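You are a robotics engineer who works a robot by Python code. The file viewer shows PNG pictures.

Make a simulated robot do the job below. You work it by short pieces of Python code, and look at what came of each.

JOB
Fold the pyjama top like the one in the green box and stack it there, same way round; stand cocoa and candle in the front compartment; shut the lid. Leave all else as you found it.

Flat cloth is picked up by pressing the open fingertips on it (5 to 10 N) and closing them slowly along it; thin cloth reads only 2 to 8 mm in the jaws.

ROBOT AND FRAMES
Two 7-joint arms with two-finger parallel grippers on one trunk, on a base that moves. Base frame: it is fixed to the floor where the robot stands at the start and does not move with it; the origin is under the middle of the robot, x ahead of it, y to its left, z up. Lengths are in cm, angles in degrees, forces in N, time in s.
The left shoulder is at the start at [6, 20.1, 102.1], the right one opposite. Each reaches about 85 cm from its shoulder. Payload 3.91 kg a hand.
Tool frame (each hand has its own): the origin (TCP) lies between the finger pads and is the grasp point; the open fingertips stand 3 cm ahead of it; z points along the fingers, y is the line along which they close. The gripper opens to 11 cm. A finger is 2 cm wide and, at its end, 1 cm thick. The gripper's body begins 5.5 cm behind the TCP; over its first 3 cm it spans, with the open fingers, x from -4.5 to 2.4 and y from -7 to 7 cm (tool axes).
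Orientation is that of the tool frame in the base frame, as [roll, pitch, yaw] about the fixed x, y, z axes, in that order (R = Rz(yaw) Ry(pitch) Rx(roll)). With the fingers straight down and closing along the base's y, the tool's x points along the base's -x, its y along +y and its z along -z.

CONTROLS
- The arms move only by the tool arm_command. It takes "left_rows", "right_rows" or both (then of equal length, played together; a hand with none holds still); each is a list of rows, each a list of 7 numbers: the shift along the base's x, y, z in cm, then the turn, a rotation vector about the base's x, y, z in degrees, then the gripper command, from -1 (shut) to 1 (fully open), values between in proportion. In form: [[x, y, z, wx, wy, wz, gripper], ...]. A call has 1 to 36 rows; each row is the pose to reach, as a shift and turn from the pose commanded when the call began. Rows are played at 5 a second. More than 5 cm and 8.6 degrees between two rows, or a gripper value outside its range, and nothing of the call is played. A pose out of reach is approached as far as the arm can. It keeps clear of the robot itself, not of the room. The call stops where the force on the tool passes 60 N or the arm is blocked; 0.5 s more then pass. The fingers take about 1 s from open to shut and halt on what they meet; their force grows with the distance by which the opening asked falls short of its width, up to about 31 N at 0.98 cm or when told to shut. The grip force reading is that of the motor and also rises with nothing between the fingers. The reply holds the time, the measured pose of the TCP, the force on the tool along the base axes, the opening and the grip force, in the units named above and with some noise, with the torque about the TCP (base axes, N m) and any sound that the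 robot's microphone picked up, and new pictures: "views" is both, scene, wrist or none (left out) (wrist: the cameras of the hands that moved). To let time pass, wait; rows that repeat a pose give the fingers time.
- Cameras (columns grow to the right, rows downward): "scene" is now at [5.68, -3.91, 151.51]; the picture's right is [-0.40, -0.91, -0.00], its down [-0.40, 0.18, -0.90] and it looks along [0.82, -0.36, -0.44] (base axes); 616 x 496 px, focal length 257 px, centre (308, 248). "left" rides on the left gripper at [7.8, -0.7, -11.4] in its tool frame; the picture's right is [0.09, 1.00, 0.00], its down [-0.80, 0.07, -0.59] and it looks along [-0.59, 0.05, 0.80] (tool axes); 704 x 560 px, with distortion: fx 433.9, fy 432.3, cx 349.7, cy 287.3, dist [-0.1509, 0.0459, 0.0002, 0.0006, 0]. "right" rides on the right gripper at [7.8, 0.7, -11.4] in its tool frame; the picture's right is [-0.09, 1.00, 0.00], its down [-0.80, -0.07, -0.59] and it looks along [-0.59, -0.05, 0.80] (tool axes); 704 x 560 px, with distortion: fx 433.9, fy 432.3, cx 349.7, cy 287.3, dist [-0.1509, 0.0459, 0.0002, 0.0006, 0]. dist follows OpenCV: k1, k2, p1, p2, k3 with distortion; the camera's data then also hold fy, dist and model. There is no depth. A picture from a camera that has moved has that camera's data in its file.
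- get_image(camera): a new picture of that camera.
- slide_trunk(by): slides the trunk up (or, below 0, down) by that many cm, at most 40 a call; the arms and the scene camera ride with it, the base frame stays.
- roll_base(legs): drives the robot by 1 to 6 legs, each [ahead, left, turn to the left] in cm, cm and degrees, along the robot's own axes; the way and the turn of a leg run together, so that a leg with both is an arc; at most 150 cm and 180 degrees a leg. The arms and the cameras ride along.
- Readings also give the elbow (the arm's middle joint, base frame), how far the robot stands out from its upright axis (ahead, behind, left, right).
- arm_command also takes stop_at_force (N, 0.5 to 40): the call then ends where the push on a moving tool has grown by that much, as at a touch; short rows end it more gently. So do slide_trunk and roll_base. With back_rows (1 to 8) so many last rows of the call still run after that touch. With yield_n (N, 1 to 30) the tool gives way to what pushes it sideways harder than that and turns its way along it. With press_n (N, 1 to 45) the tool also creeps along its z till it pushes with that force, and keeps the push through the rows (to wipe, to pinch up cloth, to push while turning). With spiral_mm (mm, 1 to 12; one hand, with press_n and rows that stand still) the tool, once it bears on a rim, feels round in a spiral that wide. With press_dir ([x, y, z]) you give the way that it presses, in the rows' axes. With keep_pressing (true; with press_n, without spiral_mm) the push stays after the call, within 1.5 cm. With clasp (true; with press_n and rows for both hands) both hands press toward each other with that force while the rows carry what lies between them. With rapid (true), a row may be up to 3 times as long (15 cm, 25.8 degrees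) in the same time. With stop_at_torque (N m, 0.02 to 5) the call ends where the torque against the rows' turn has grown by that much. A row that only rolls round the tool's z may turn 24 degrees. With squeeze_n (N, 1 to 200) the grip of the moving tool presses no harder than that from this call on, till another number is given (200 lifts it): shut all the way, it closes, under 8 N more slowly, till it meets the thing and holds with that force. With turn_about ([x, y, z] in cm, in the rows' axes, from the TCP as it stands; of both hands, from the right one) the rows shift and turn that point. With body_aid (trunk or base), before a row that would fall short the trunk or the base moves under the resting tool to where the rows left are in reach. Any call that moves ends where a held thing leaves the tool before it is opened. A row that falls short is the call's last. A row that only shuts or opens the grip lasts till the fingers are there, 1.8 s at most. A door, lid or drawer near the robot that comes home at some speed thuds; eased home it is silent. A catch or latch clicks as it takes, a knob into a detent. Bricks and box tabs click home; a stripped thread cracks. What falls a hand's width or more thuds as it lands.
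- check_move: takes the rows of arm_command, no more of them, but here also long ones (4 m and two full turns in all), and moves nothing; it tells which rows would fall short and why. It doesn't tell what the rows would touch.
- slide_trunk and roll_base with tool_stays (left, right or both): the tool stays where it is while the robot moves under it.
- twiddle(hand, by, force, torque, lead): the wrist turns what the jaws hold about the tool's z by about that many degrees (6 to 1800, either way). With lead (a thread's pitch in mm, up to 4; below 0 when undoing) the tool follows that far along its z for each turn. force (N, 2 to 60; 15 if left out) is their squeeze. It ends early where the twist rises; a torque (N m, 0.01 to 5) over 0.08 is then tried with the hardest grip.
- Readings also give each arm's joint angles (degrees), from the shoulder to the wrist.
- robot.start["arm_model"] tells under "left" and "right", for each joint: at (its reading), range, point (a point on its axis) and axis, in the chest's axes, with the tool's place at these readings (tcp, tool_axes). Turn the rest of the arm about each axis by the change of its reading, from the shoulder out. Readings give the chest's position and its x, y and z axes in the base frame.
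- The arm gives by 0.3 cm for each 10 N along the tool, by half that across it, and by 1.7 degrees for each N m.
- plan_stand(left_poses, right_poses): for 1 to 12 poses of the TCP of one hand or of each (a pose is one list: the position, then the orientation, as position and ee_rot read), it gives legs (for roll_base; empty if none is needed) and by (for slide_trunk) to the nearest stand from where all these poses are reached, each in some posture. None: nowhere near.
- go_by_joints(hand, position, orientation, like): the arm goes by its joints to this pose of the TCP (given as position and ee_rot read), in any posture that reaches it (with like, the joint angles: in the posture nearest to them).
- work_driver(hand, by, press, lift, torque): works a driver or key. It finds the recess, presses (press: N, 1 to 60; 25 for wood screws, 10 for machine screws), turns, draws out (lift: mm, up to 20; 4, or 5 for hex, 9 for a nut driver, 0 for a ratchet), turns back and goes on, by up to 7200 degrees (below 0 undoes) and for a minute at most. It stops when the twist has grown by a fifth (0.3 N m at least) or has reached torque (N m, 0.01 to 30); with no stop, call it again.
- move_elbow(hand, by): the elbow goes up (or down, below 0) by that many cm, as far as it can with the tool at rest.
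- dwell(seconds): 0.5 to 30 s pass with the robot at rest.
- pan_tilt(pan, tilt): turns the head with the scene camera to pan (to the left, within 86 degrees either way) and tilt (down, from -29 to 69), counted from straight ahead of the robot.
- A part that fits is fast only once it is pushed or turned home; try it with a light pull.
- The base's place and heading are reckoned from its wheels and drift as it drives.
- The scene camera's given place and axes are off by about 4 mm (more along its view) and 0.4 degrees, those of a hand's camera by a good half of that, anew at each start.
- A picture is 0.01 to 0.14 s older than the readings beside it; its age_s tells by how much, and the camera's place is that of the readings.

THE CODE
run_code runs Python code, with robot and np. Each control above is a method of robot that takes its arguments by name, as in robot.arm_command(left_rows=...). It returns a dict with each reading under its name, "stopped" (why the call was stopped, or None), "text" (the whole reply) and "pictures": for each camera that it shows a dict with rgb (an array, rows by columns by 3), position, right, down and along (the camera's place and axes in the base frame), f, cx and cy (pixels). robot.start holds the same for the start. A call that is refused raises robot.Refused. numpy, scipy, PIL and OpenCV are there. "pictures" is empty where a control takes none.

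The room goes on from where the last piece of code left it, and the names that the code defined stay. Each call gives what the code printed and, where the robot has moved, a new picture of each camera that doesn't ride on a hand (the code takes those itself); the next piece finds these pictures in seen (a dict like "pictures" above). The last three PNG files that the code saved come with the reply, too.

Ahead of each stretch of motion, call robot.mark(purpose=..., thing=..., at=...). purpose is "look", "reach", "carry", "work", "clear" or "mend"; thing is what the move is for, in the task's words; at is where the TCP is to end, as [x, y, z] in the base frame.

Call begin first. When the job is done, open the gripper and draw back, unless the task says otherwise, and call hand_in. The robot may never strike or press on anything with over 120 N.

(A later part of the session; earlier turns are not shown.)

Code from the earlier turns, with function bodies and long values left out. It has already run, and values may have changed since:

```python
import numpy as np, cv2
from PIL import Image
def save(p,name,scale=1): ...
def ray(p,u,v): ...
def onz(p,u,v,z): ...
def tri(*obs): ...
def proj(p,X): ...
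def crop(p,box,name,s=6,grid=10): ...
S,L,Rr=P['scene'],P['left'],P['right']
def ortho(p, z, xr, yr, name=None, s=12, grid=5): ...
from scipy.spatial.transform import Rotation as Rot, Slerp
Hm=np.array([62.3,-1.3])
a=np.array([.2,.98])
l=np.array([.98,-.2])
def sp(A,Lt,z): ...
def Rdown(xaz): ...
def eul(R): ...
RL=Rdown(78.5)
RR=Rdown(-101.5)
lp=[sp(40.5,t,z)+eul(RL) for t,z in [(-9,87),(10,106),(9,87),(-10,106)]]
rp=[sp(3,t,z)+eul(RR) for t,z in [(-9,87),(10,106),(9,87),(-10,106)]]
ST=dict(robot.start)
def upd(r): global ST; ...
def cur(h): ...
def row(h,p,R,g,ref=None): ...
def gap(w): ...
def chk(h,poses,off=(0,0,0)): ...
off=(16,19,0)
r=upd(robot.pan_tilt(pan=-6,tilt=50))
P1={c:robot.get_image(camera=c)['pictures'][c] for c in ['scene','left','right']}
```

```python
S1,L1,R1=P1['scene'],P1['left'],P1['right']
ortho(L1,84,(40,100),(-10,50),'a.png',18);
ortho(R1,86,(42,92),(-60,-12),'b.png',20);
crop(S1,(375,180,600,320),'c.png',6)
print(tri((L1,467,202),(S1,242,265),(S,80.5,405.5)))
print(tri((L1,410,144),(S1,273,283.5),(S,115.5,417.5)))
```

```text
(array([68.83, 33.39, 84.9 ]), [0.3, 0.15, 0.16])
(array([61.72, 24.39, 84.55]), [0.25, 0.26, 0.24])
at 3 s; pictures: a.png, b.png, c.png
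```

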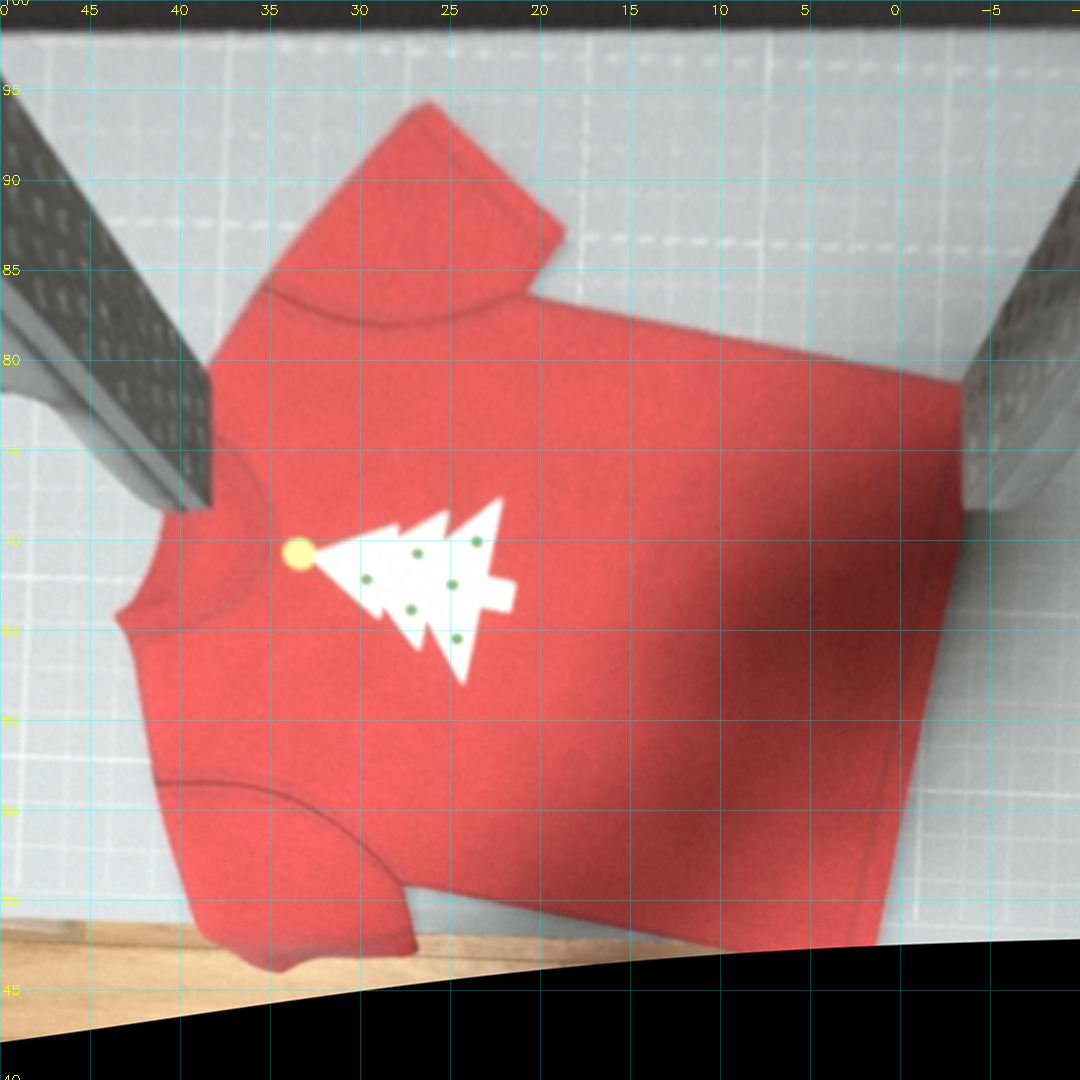

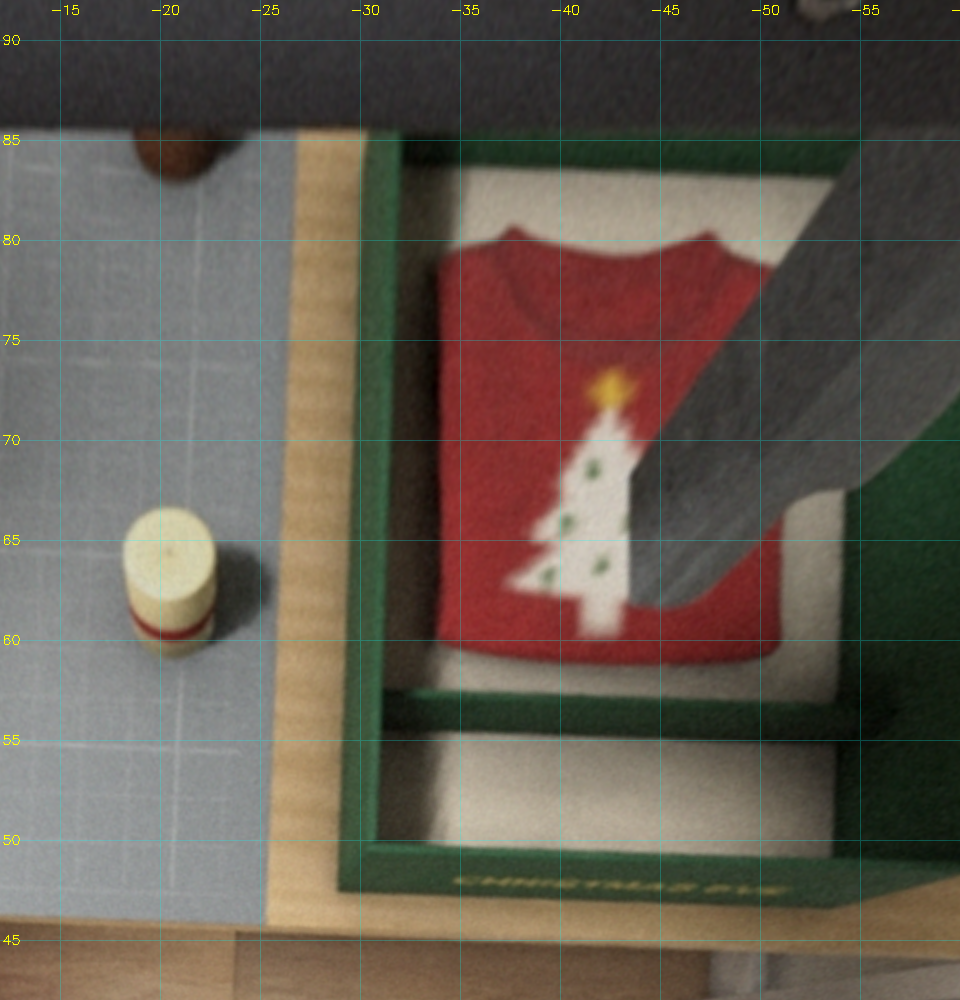

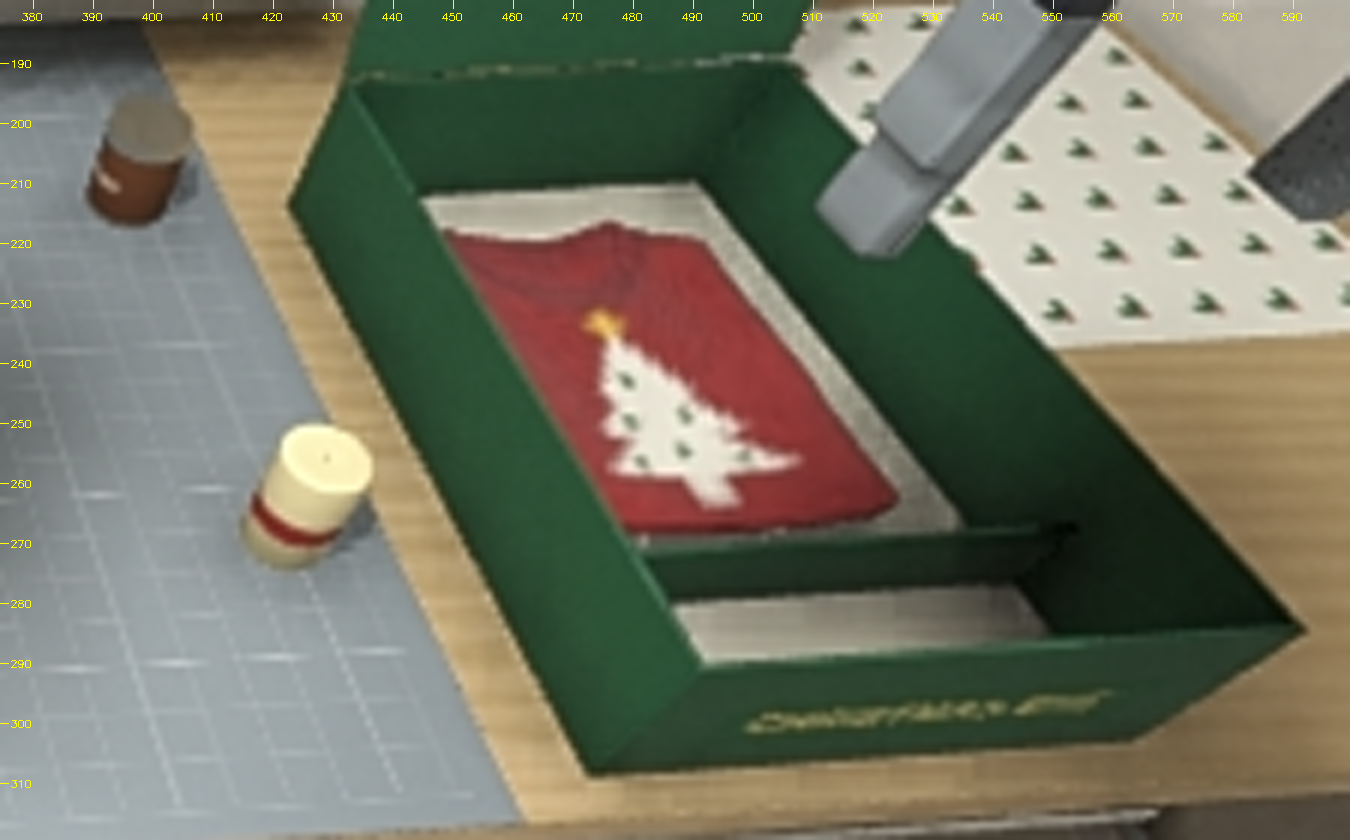

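```python
print('ledge',tri((S,268.5,245),(S1,439.5,136)))
Hm=np.array([62.2,-1.5]);th=np.radians(78.5);a=np.array([np.cos(th),np.sin(th)]);l=np.array([np.sin(th),-np.cos(th)])
from scipy.interpolate import PchipInterpolator
def ease(n,ramp=.25):
    t=(np.arange(2000)+.5)/2000;v=np.minimum(1,np.minimum(t,1-t)/ramp+.15);s=np.cumsum(v);s/=s[-1]
    return np.interp(np.arange(1,n+1)/n,np.arange(1,2001)/2000,s)
def curve(h,wps,g0):
    # wps: list of (pos,R,grip); gives a function of s in 0..1, and lengths
    p0,R0=cur(h);ps=[p0]+[np.array(w[0],float) for w in wps];Rs=[R0]+[w[1] for w in wps];gs=[g0]+[w[2] for w in wps]
    d=[max(np.linalg.norm(ps[i+1]-ps[i]),(Rs[i+1]*Rs[i].inv()).magnitude()*57.3*5/8.6,1e-2) for i in range(len(wps))]
    return ps,Rs,gs,np.array(d)
G={'left':1.,'right':1.}
def mkrows(paths,step=4.0,n=None,ramp=.25):
    C={h:curve(h,w,G[h]) for h,w in paths.items()}
    d=np.max([c[3] for c in C.values()],axis=0);k=np.r_[0,np.cumsum(d)];T=k[-1];k/=T
    n=n or max(2,int(np.ceil(T/step/(1-ramp*.75))))
    while True:
        s=np.clip(ease(n,ramp),0,1);out={};ok=True
        for h,(ps,Rs,gs,_) in C.items():
            p=PchipInterpolator(k,np.array(ps))(s);R=Slerp(k,Rot.concatenate(Rs))(np.minimum(s,k[-1]));g=np.interp(s,k,gs)
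            rows=[row(h,p[i],R[i],g[i]) for i in range(n)]
            pp=np.vstack([ps[0],p]);RR_=Rot.concatenate([Rs[0],R])
            if np.linalg.norm(np.diff(pp,axis=0),axis=1).max()>4.9 or np.degrees((RR_[1:]*RR_[:-1].inv()).magnitude()).max()>8.4: ok=False
            out[h+'_rows']=rows
        if ok: return out
        n+=1
def brief(r):
    print('t',r['time_s'],'stopped',r['stopped'])
    for h in('left','right'): print(' ',h,r[h+'_position'],r[h+'_ee_rot'],'F',r[h+'_wrist_force'],'gap',r[h+'_finger_gap'],r[h+'_grasp_force'],'elb',r[h+'_elbow'],'q',r[h+'_joint angles'])
    keys=[k for k in r if k not in robot.start]
    for k in keys: print(' ',k,r[k])
    for ln in r['text'].split('\n'):
        if ln.split(':')[0] not in r: print('  >',ln)
def cmd(**kw):
    r=upd(robot.arm_command(**kw))
    for h in('left','right'):
        if kw.get(h+'_rows'): G[h]=kw[h+'_rows'][-1][6]
    brief(r);return r
def move(paths,step=4.0,n=None,ramp=.25,dry=False,**kw):
    rows=mkrows(paths,step,n,ramp)
    c=robot.check_move(**rows)['text']
    print(len(next(iter(rows.values()))),'rows;',c)
    if dry: return rows
    if 'every row is in reach' not in c and not kw.pop('force',False): raise RuntimeError('not in reach')
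    kw.pop('force',None)
    return cmd(**rows,**kw)
def snap(cams=('scene','left','right')):
    return {c:robot.get_image(camera=c)['pictures'][c] for c in cams}
def side(*ims,name='w.png'):
    hh=max(i.shape[0] for i in ims)
    Image.fromarray(np.hstack([np.pad(i,((0,hh-i.shape[0]),(0,0),(0,0))) for i in ims])).save(name)
AL,AR=40.5,2.5
robot.mark(purpose='reach',thing='pyjama top',at=sp(AL,9,88.8))
r=move({'left':[(sp(AL,8,96),RL,gap(5)),(sp(AL,9,88.8),RL,gap(5))],'right':[(sp(AR,8,96),RR,gap(5)),(sp(AR,9,88.8),RR,gap(5))]})
Q=snap();side(Q['left']['rgb'],Q['right']['rgb'])
```

```text
ledge (array([ 83.83, -23.62, 114.36]), [0.13, 0.13])
21 rows; every row is in reach
t 8.7 stopped None
  left [78.97, 36.54, 88.9] [179.9, 0.1, 78.6] F [-0.1, -0.1, -0.1] gap 5.11 0.0 elb [50.1, 43.1, 120.3] q [-5.9, 57.2, -1.1, 56.1, -20.3, 69.6, -88.6]
  right [71.46, -0.75, 88.93] [179.9, 0.0, -101.5] F [0.0, -0.6, 0.0] gap 5.11 0.0 elb [46.0, -15.5, 120.6] q [17.4, 48.5, 34.0, 79.8, -48.7, 69.4, -48.0]
  left joints allow a turn about the tool's z of [90.0, -290.0]
  right joints allow a turn about the tool's z of [280.0, -130.0]
at 9 s; pictures: scene, w.png
```

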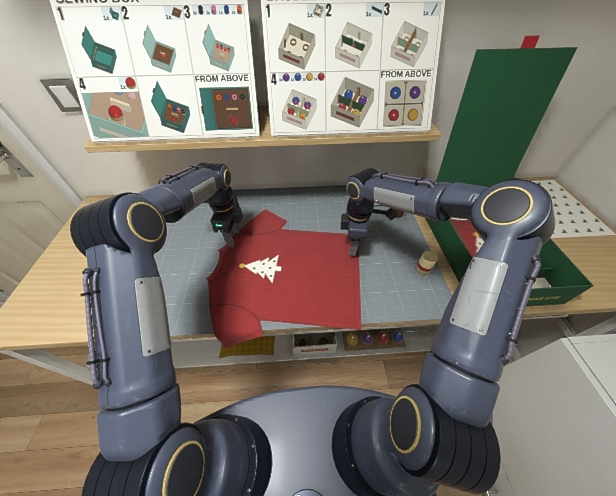

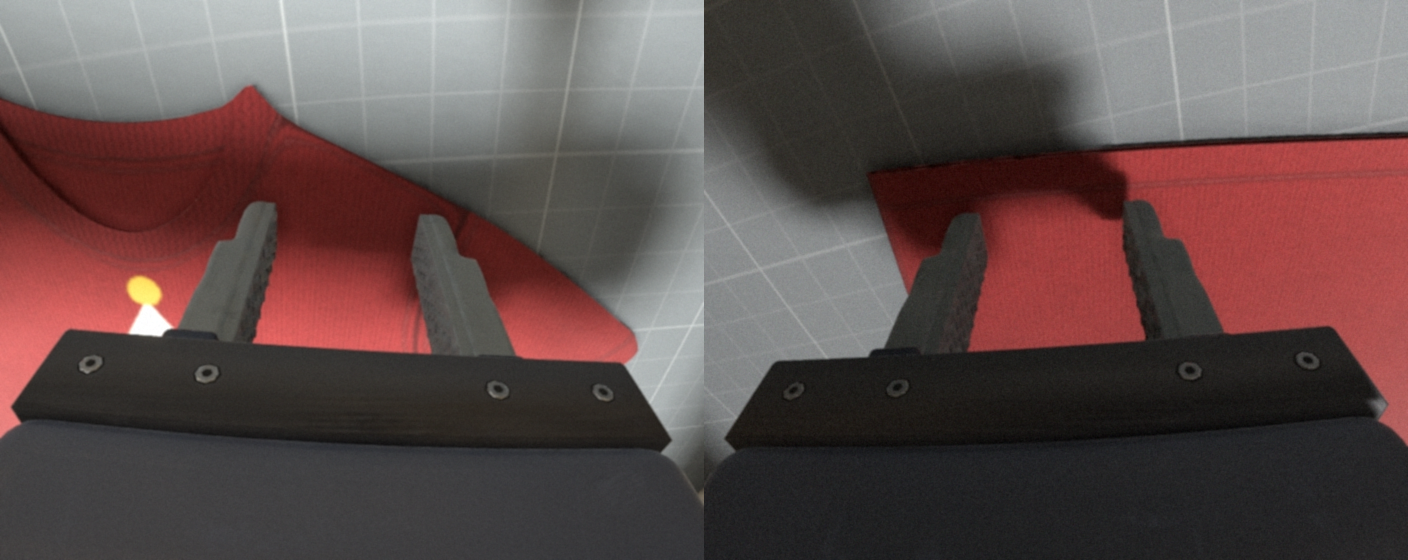

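```python
def AL_(X): 
    d=np.array(X[:2])-Hm;return round(float(d@a),2),round(float(d@l),2)
for z in (84,84.4):
    print(z,'neck pt',AL_(onz(Q['left'],250,86,z)),'star',AL_(onz(Q['left'],143,290,z)),'shoulder',AL_(onz(Q['left'],468,209,z)),'hem corner',AL_(onz(Q['right'],868-704,174,z)),'hem',AL_(onz(Q['right'],690,137,z)))
print(tri((Q['left'],143,290),(L1,467,202)))
print('ledge',tri((S,268.5,245),(Q['scene'],439.5,136)), [onz(Q['scene'],u,v,114.4).round(1) for u,v in [(85,148),(260,140),(439,133)]])
crop(Q['scene'],(70,100,460,270),'a.png',3,20)
```

```text
84 neck pt (44.98, 4.84) star (35.28, -0.79) shoulder (40.83, 13.76) hem corner (0.51, 16.29) hem (0.56, -5.04)
84.4 neck pt (45.06, 4.92) star (35.6, -0.57) shoulder (41.01, 13.62) hem corner (0.37, 16.1) hem (0.43, -4.72)
(array([68.91, 33.38, 84.46]), [0.2, 0.2])
ledge (array([ 84.37, -23.76, 114.11]), [0.14, 0.14]) [array([ 87.5,  68.1, 114.4]), array([ 87. ,  24.2, 114.4]), array([ 85.7, -24.2, 114.4])]
at 9 s; pictures: a.png
```

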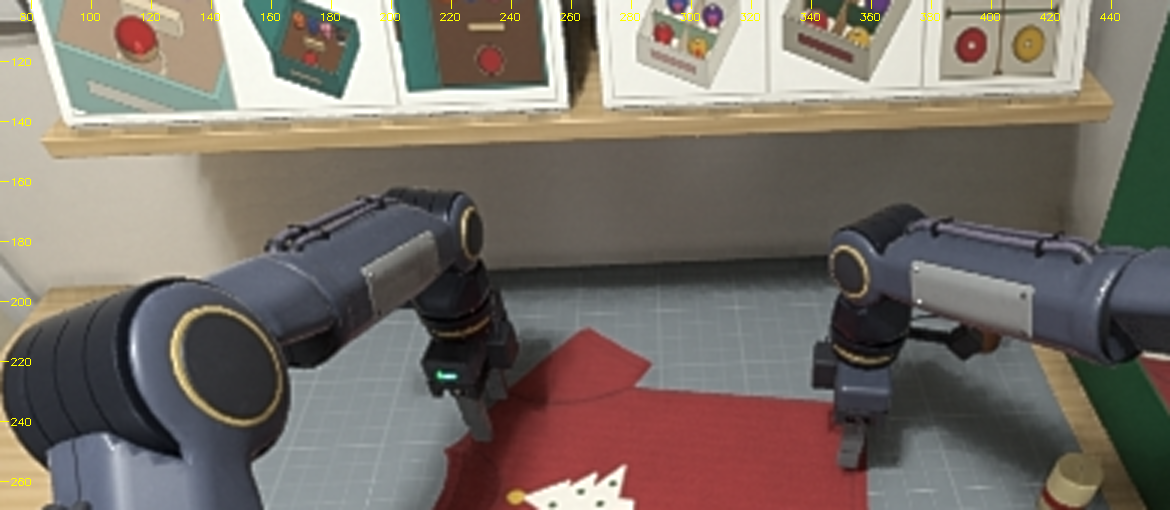

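```python
Hm=Hm-0.5*l+0.2*a
robot.mark(purpose='reach',thing='pyjama top',at=sp(AL,9,87.2))
def pinch(tl,tr,w,press=7,nclose=8,nwait=5):
    rows={}
    for h,t in (('left',tl),('right',tr)):
        if t is None: continue
        base=row(h,t[0],t[1],gap(w))
        rows[h+'_rows']=[base]*nwait+[base[:6]+[gap(w*(1-(i+1)/nclose))] for i in range(nclose)]+[base[:6]+[-1.]]*2
    return cmd(**rows,press_n=press)
rows={h+'_rows':[row(h,sp(A,9,88.0),R,gap(5))]*6 for h,A,R in(('left',AL,RL),('right',AR,RR))}
r=cmd(**rows,press_n=7)
```

```text
t 10.4 stopped None
  left [78.68, 36.72, 87.23] [180.0, 0.1, 78.7] F [-0.2, 0.0, 8.1] gap 4.99 0.0 elb [50.4, 43.2, 119.8] q [-5.2, 58.1, -1.2, 57.4, -20.5, 67.5, -88.4]
  right [71.06, -0.52, 87.22] [-179.9, 0.1, -101.6] F [-0.4, -0.3, 6.9] gap 5.01 0.0 elb [46.4, -15.6, 120.1] q [17.6, 49.5, 33.1, 81.5, -49.6, 66.7, -46.8]
  left_mean force [-0.16, -0.03, 5.06]
  right_mean force [-0.23, -0.28, 4.5]
  left joints allow a turn about the tool's z of [90.0, -290.0]
  right joints allow a turn about the tool's z of [290.0, -130.0]
at 10 s; pictures: scene
```

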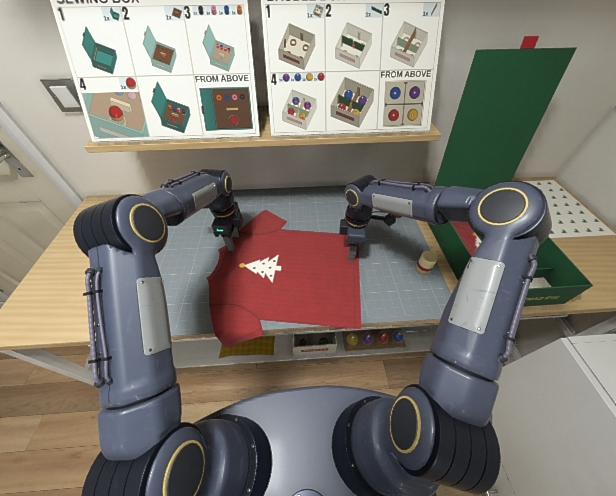

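```python
def closerows(w,n=8): return [[0,0,0,0,0,0,gap(w*(1-(i+1)/n))] for i in range(n)]+[[0,0,0,0,0,0,-1.]]*2
r=cmd(left_rows=closerows(5),right_rows=closerows(5),press_n=7)
Q=snap();side(Q['left']['rgb'],Q['right']['rgb']);ortho(Q['scene'],84.3,(40,100),(-15,50),'a.png',12);
```

```text
t 16.0 stopped None
  left [78.7, 36.71, 87.25] [-179.8, 0.2, 78.5] F [-0.7, 0.0, 6.4] gap 0.39 30.7 elb [50.4, 43.3, 119.7] q [-5.1, 58.2, -1.0, 57.1, -20.5, 67.7, -88.7]
  right [71.13, -0.51, 87.22] [-179.8, 0.2, -101.5] F [0.9, -0.6, 7.9] gap 0.32 28.1 elb [46.4, -15.5, 120.1] q [17.5, 49.5, 32.9, 81.4, -49.6, 66.5, -46.9]
  left_mean force [-0.42, -0.24, 6.99]
  right_mean force [-0.3, -0.44, 6.99]
  left joints allow a turn about the tool's z of [90.0, -290.0]
  right joints allow a turn about the tool's z of [290.0, -130.0]
at 16 s; pictures: scene, w.png, a.png
```

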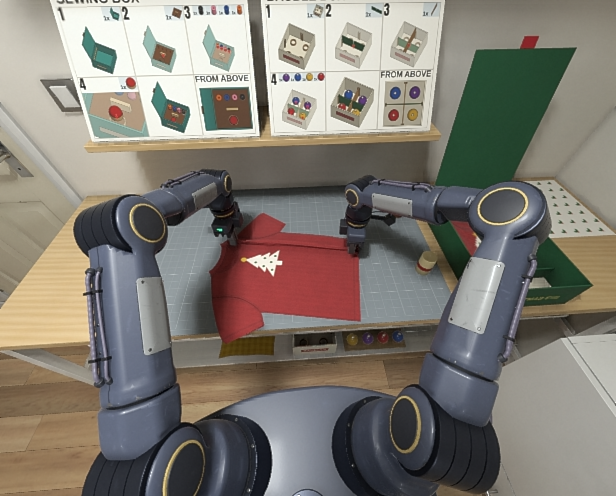

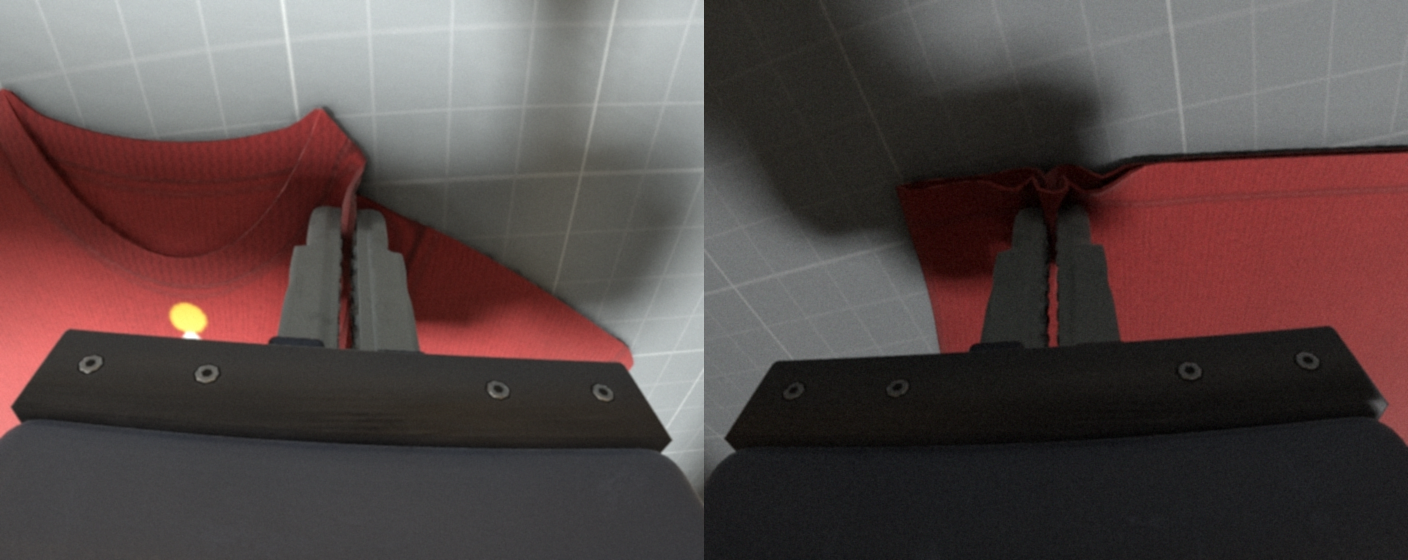

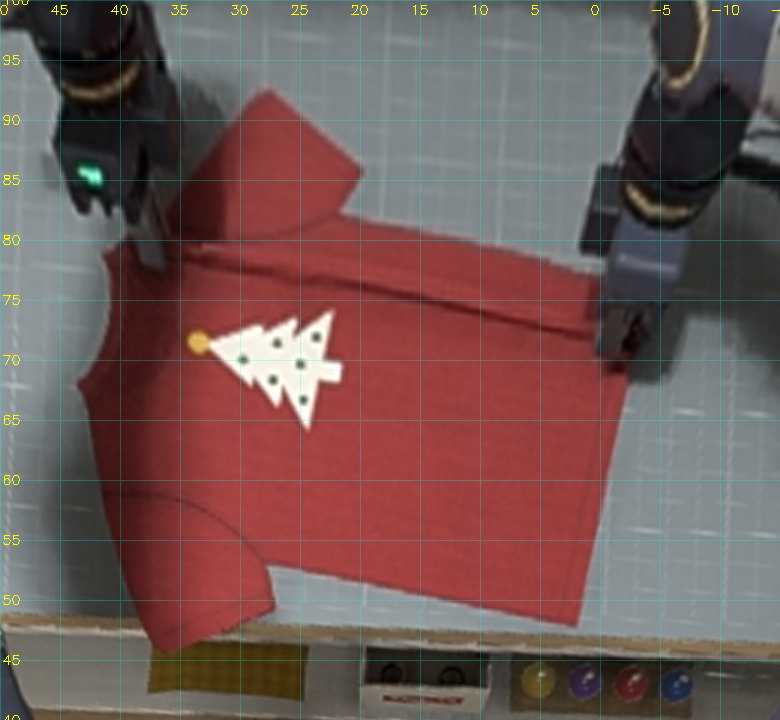

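```python
Z0=87.25
def both(pts,g=-1.,aL=None,aR=None):
    return {'left':[(sp(aL or AL,t,Z0+h),RL,g) for t,h in pts],'right':[(sp(aR or AR,t,Z0+h),RR,g) for t,h in pts]}
robot.mark(purpose='work',thing='pyjama top',at=sp(AL,-8.5,Z0+17.5))
r=move(both([(7.5,3),(1.5,11),(-8.5,17.5)]),step=2.2)
Q=snap();side(Q['left']['rgb'],Q['right']['rgb']);crop(Q['scene'],(170,160,420,360),'a.png',4,20)
```

```text
15 rows; every row is in reach
t 19.5 stopped None
  left [61.45, 40.13, 104.37] [179.9, -0.3, 78.5] F [0.0, -0.2, -0.4] gap 0.39 31.3 elb [32.3, 48.7, 132.9] q [-10.4, 18.4, 0.3, 91.2, -20.8, 75.1, -84.7]
  right [53.86, 2.96, 104.42] [179.9, 0.1, -101.5] F [0.4, 0.0, 0.0] gap 0.32 28.2 elb [28.7, -14.2, 132.4] q [18.7, 12.3, 44.0, 105.6, -27.3, 76.3, -44.0]
  left joints allow a turn about the tool's z of [90.0, -320.0]
  right joints allow a turn about the tool's z of [220.0, -160.0]
at 21 s; pictures: scene, w.png, a.png
```

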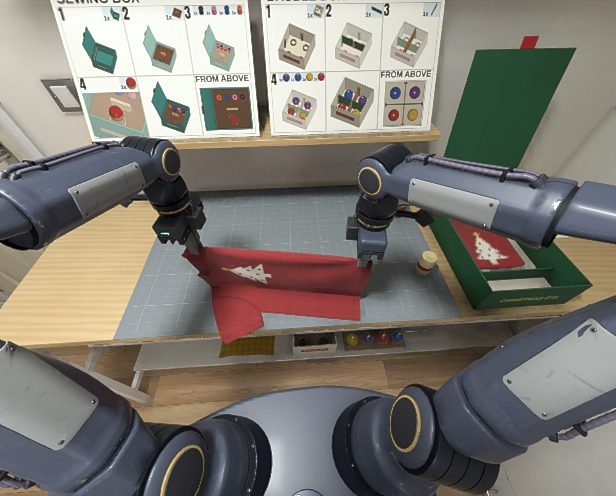

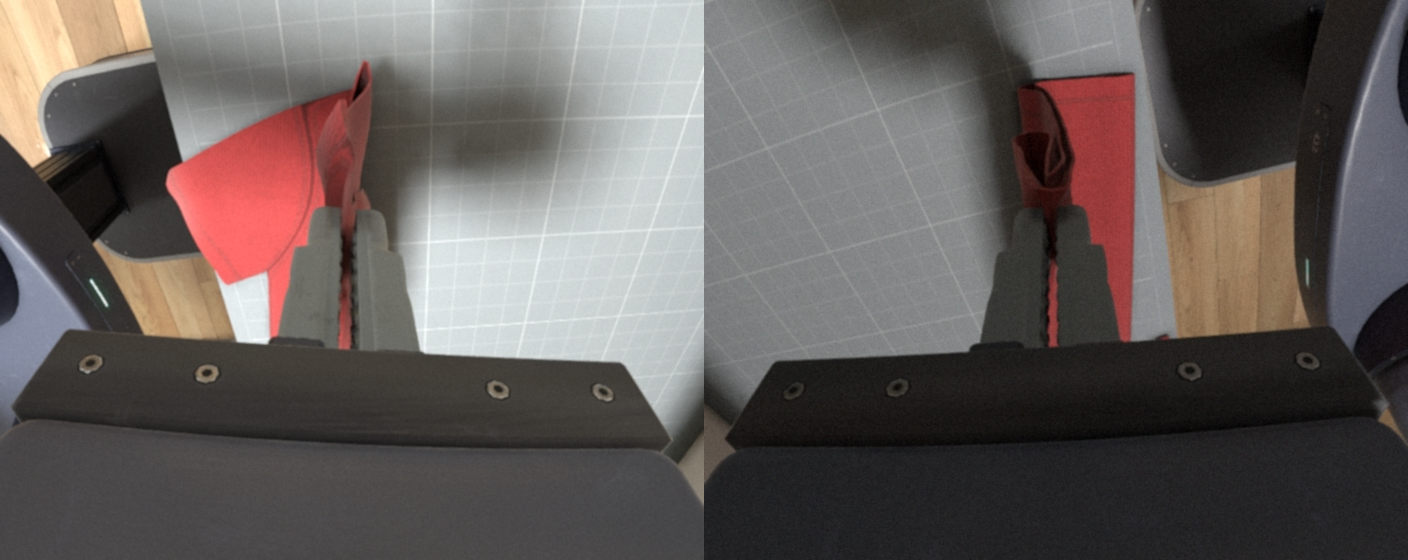

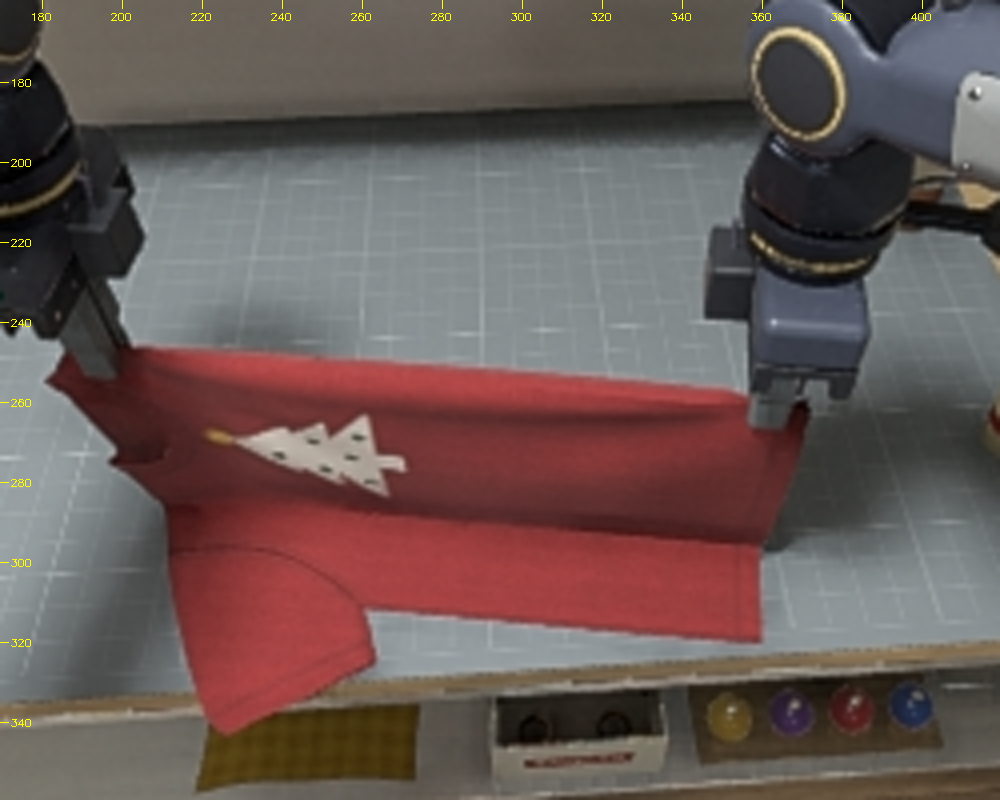

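```python
crop(Q['right'],(280,50,450,270),'a.png',5,20);crop(Q['left'],(270,50,440,270),'b.png',5,20)
```

```text
at 21 s; pictures: a.png, b.png
```

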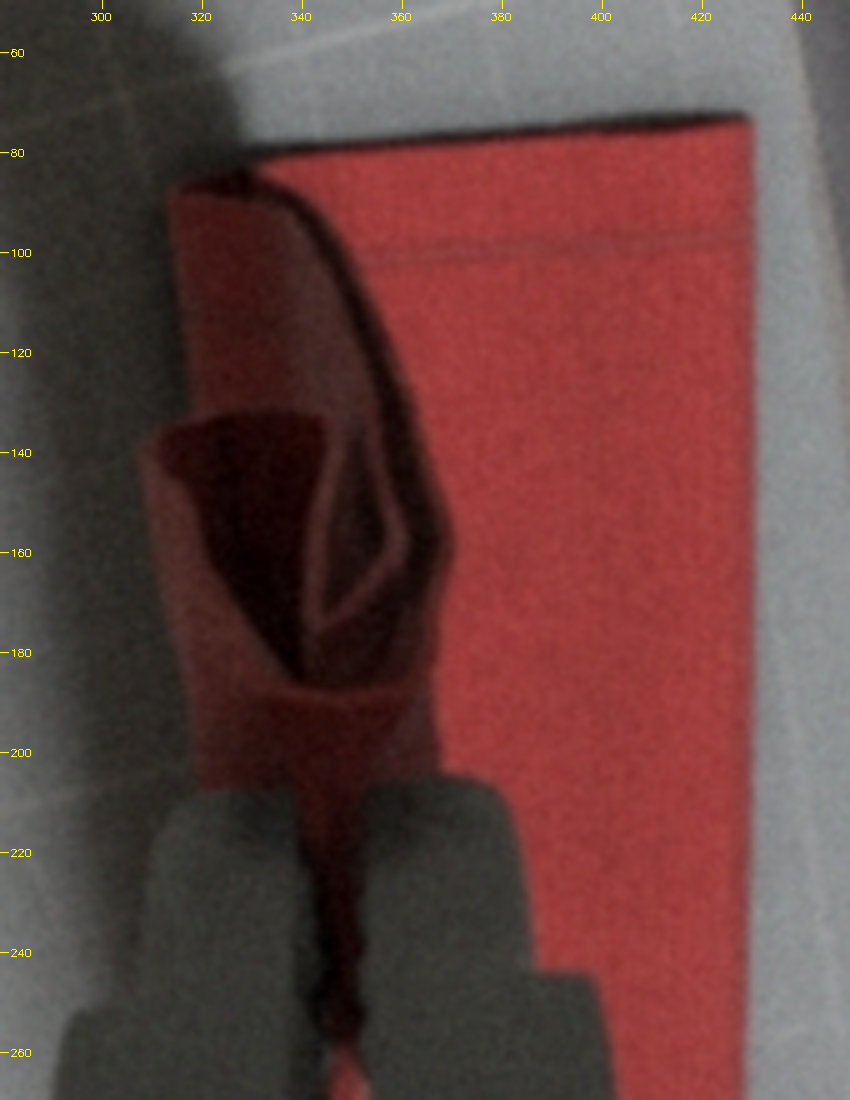

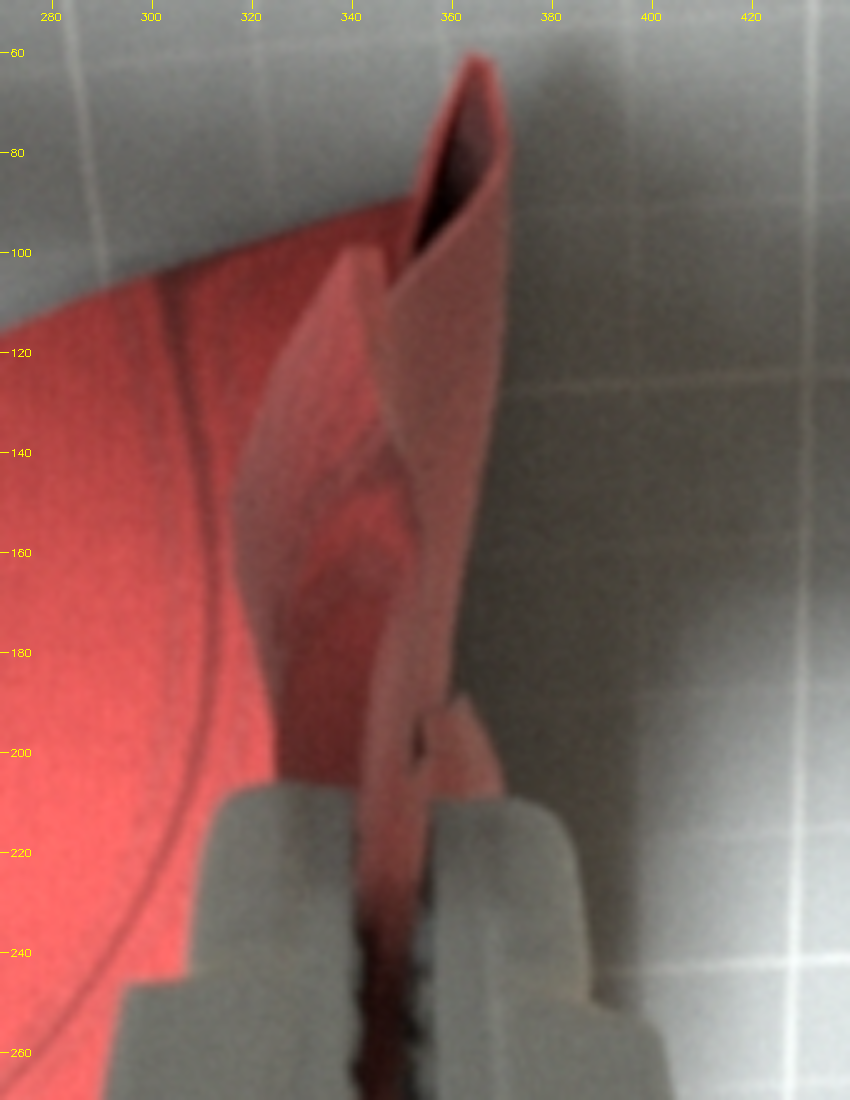

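```python
robot.mark(purpose='work',thing='pyjama top',at=sp(AL,9.7,Z0+.6))
r=move(both([(-1,9.5),(6.5,2.4),(9.7,.6)]),step=1.8)
Q=snap();side(Q['left']['rgb'],Q['right']['rgb']);ortho(Q['scene'],84.5,(40,100),(-15,50),'a.png',14);
```

```text
17 rows; every row is in reach
t 24.4 stopped None
  left [79.3, 36.59, 87.92] [-179.9, 0.2, 78.5] F [-0.3, -0.3, 0.8] gap 0.39 31.2 elb [50.6, 43.3, 119.5] q [-5.0, 58.6, 0.0, 55.0, -21.1, 69.5, -88.6]
  right [71.7, -0.74, 87.88] [179.8, -0.4, -101.5] F [-0.2, 0.2, 0.7] gap 0.32 27.9 elb [46.5, -15.3, 120.1] q [16.9, 49.5, 32.8, 79.4, -49.0, 68.5, -48.0]
  left joints allow a turn about the tool's z of [90.0, -290.0]
  right joints allow a turn about the tool's z of [280.0, -130.0]
at 25 s; pictures: scene, w.png, a.png
```

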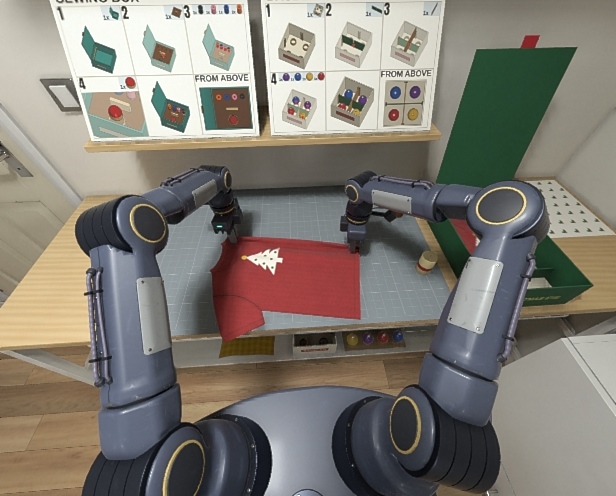

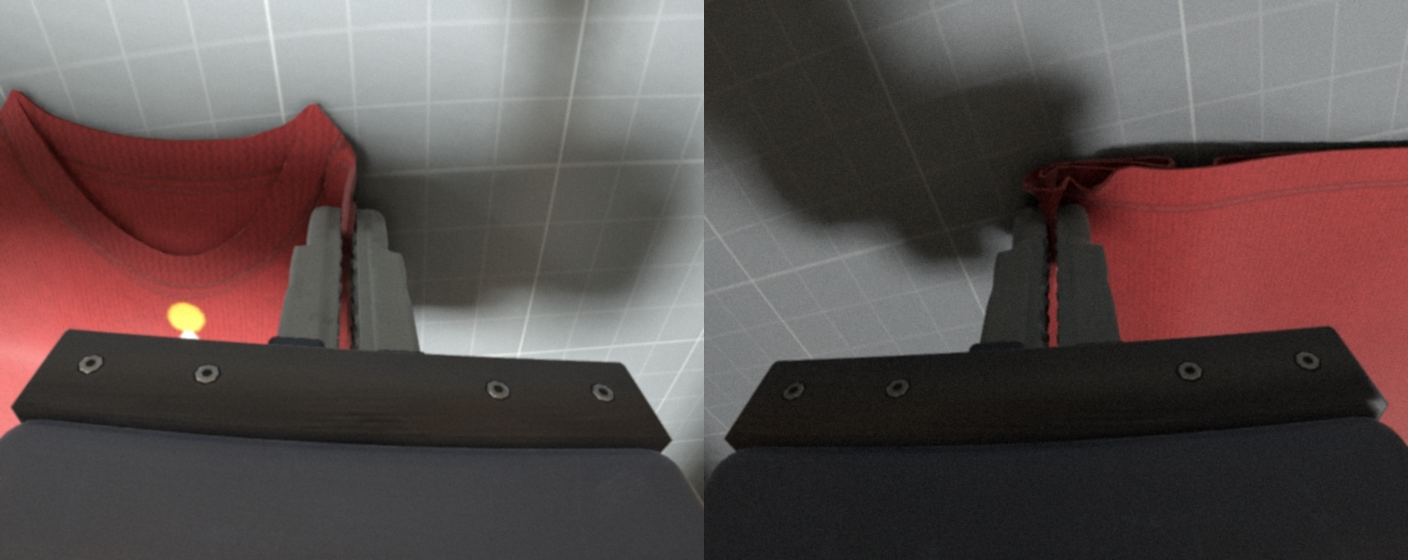

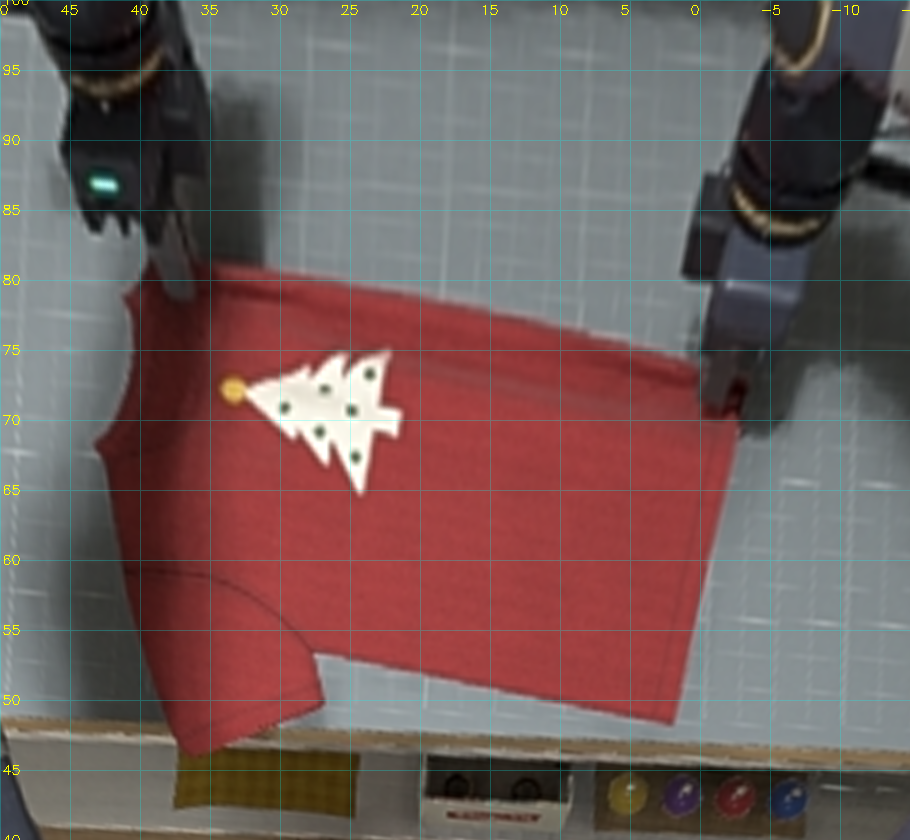

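```python
robot.mark(purpose='clear',thing='pyjama top',at=sp(AL,-5,94))
def seq(hs,items):
    # items: list of dict hand->(pos,R,g), one row each
    return {h+'_rows':[row(h,*it[h]) for it in items] for h in hs}
def it(t,h,w): return {'left':(sp(AL,t,Z0+h),RL,gap(w)),'right':(sp(AR,t,Z0+h),RR,gap(w))}
rows=seq(['left','right'],[it(9.7,.7,1.5),it(9.8,.8,3),it(10.2,.9,4.2),it(10.7,1,5),it(11,1.2,5),it(11,2.2,5),it(10.5,4,5),it(8.5,6,5),it(5.5,7,5),it(2,7,5),it(-1.5,7,5),it(-4,6.8,5),it(-5,6.5,5)])
r=cmd(**rows)
Q=snap();side(Q['left']['rgb'],Q['right']['rgb']);ortho(Q['scene'],84.5,(40,100),(-15,50),'a.png',14);
```

```text
t 27.8 stopped None
  left [64.95, 39.53, 93.74] [180.0, -0.2, 78.6] F [0.3, 0.0, 0.0] gap 5.06 0.1 elb [39.0, 47.7, 130.0] q [-6.2, 30.8, -0.6, 93.4, -23.1, 59.9, -83.5]
  right [57.4, 2.28, 93.72] [-179.8, 0.2, -101.6] F [0.5, -0.6, -0.2] gap 5.04 0.0 elb [36.2, -16.0, 128.6] q [20.1, 26.8, 39.5, 109.8, -41.3, 62.4, -37.2]
  left joints allow a turn about the tool's z of [100.0, -320.0]
  right joints allow a turn about the tool's z of [300.0, -150.0]
at 28 s; pictures: scene, w.png, a.png
```

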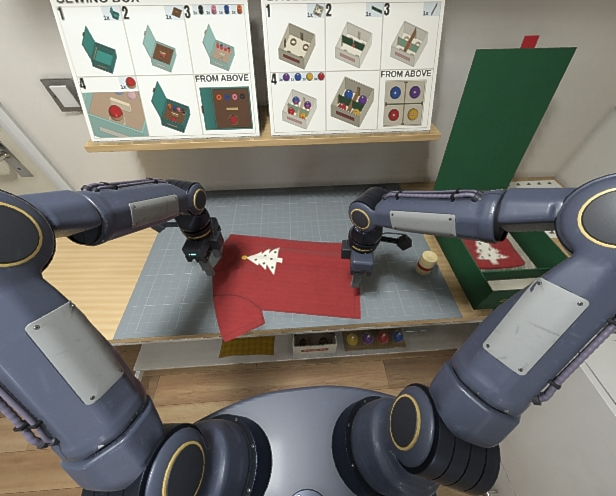

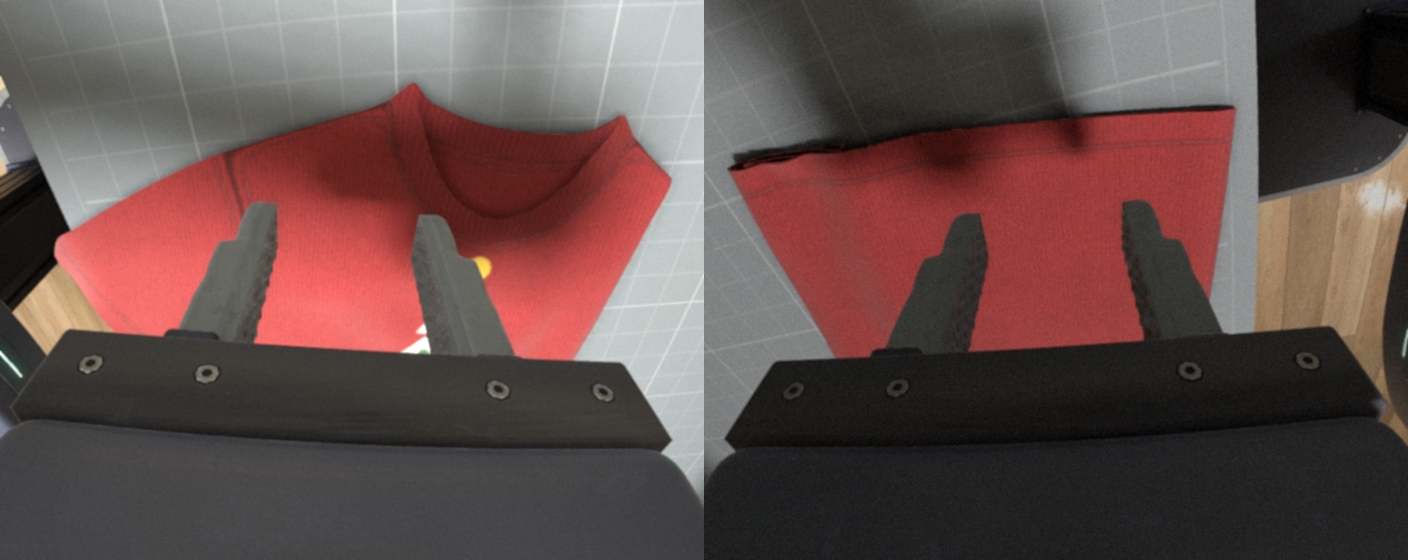

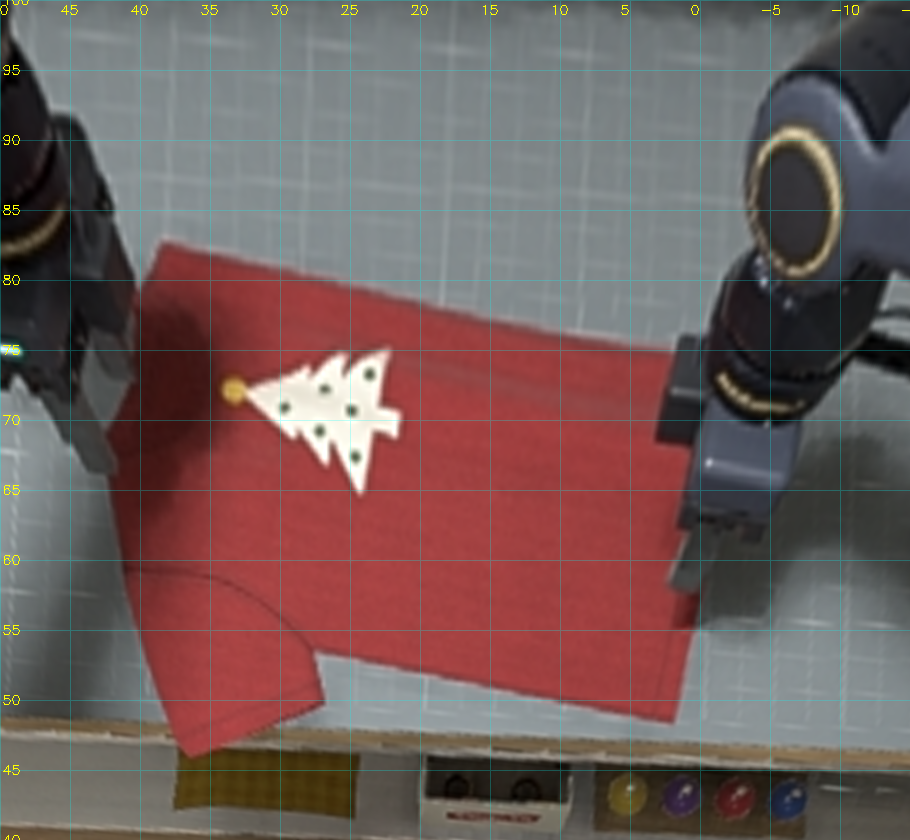

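```python
z=84.5
print('L', {k:AL_(onz(Q['left'],*uv,z)) for k,uv in dict(neckN=(414,83),neckF=(623,116),foldtop=(671,180),fold2=(578,355),star=(480,267),shN=(224,152)).items()})
print('R', {k:AL_(onz(Q['right'],*uv,z)) for k,uv in dict(hemF=(25,170),fold=(128,355),hemN=(531,108),edgeN=(510,300),hemmid=(300,122)).items()})
def sortho(p,z,ar,lr,name=None,s=16):
    # shirt frame: left = +a, up = +l
    As=np.arange(ar[1],ar[0],-1/s);Ls=np.arange(lr[1],lr[0],-1/s)
    A,Lg=np.meshgrid(As,Ls);xy=Hm+A.ravel()[:,None]*a+Lg.ravel()[:,None]*l
    uv=proj(p,np.c_[xy,np.full(A.size,z)])
    im=cv2.remap(p['rgb'],uv[:,0].reshape(A.shape).astype('f4'),uv[:,1].reshape(A.shape).astype('f4'),cv2.INTER_CUBIC);ov=im.copy()
    for x in range(int(np.ceil(lr[0]/5))*5,int(lr[1])+1,5):
        r_=int(round((lr[1]-x)*s));cv2.line(ov,(0,r_),(im.shape[1],r_),(0,255,255),1);cv2.putText(im,str(x),(2,r_+4),0,.5,(255,255,0),2)
    for y in range(int(np.ceil(ar[0]/5))*5,int(ar[1])+1,5):
        c=int(round((ar[1]-y)*s));cv2.line(ov,(c,0),(c,im.shape[0]),(0,255,255),1);cv2.putText(im,str(y),(c-10,14),0,.5,(255,255,0),2)
    im=cv2.addWeighted(im,.75,ov,.25,0)
    if name: Image.fromarray(im).save(name)
    return im
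sortho(Q['scene'],84.5,(-7,52),(-27,20),'a.png',20);
```

```text
L {'neckN': (44.8, -2.49), 'neckF': (44.64, 7.97), 'foldtop': (41.81, 12.21), 'fold2': (28.62, 12.13), 'star': (35.24, 3.01), 'shN': (40.83, -11.26)}
R {'hemF': (0.73, 12.31), 'fold': (14.61, 11.89), 'hemN': (0.31, -13.65), 'edgeN': (11.89, -13.97), 'hemmid': (0.18, -2.78)}
at 28 s; pictures: a.png
```

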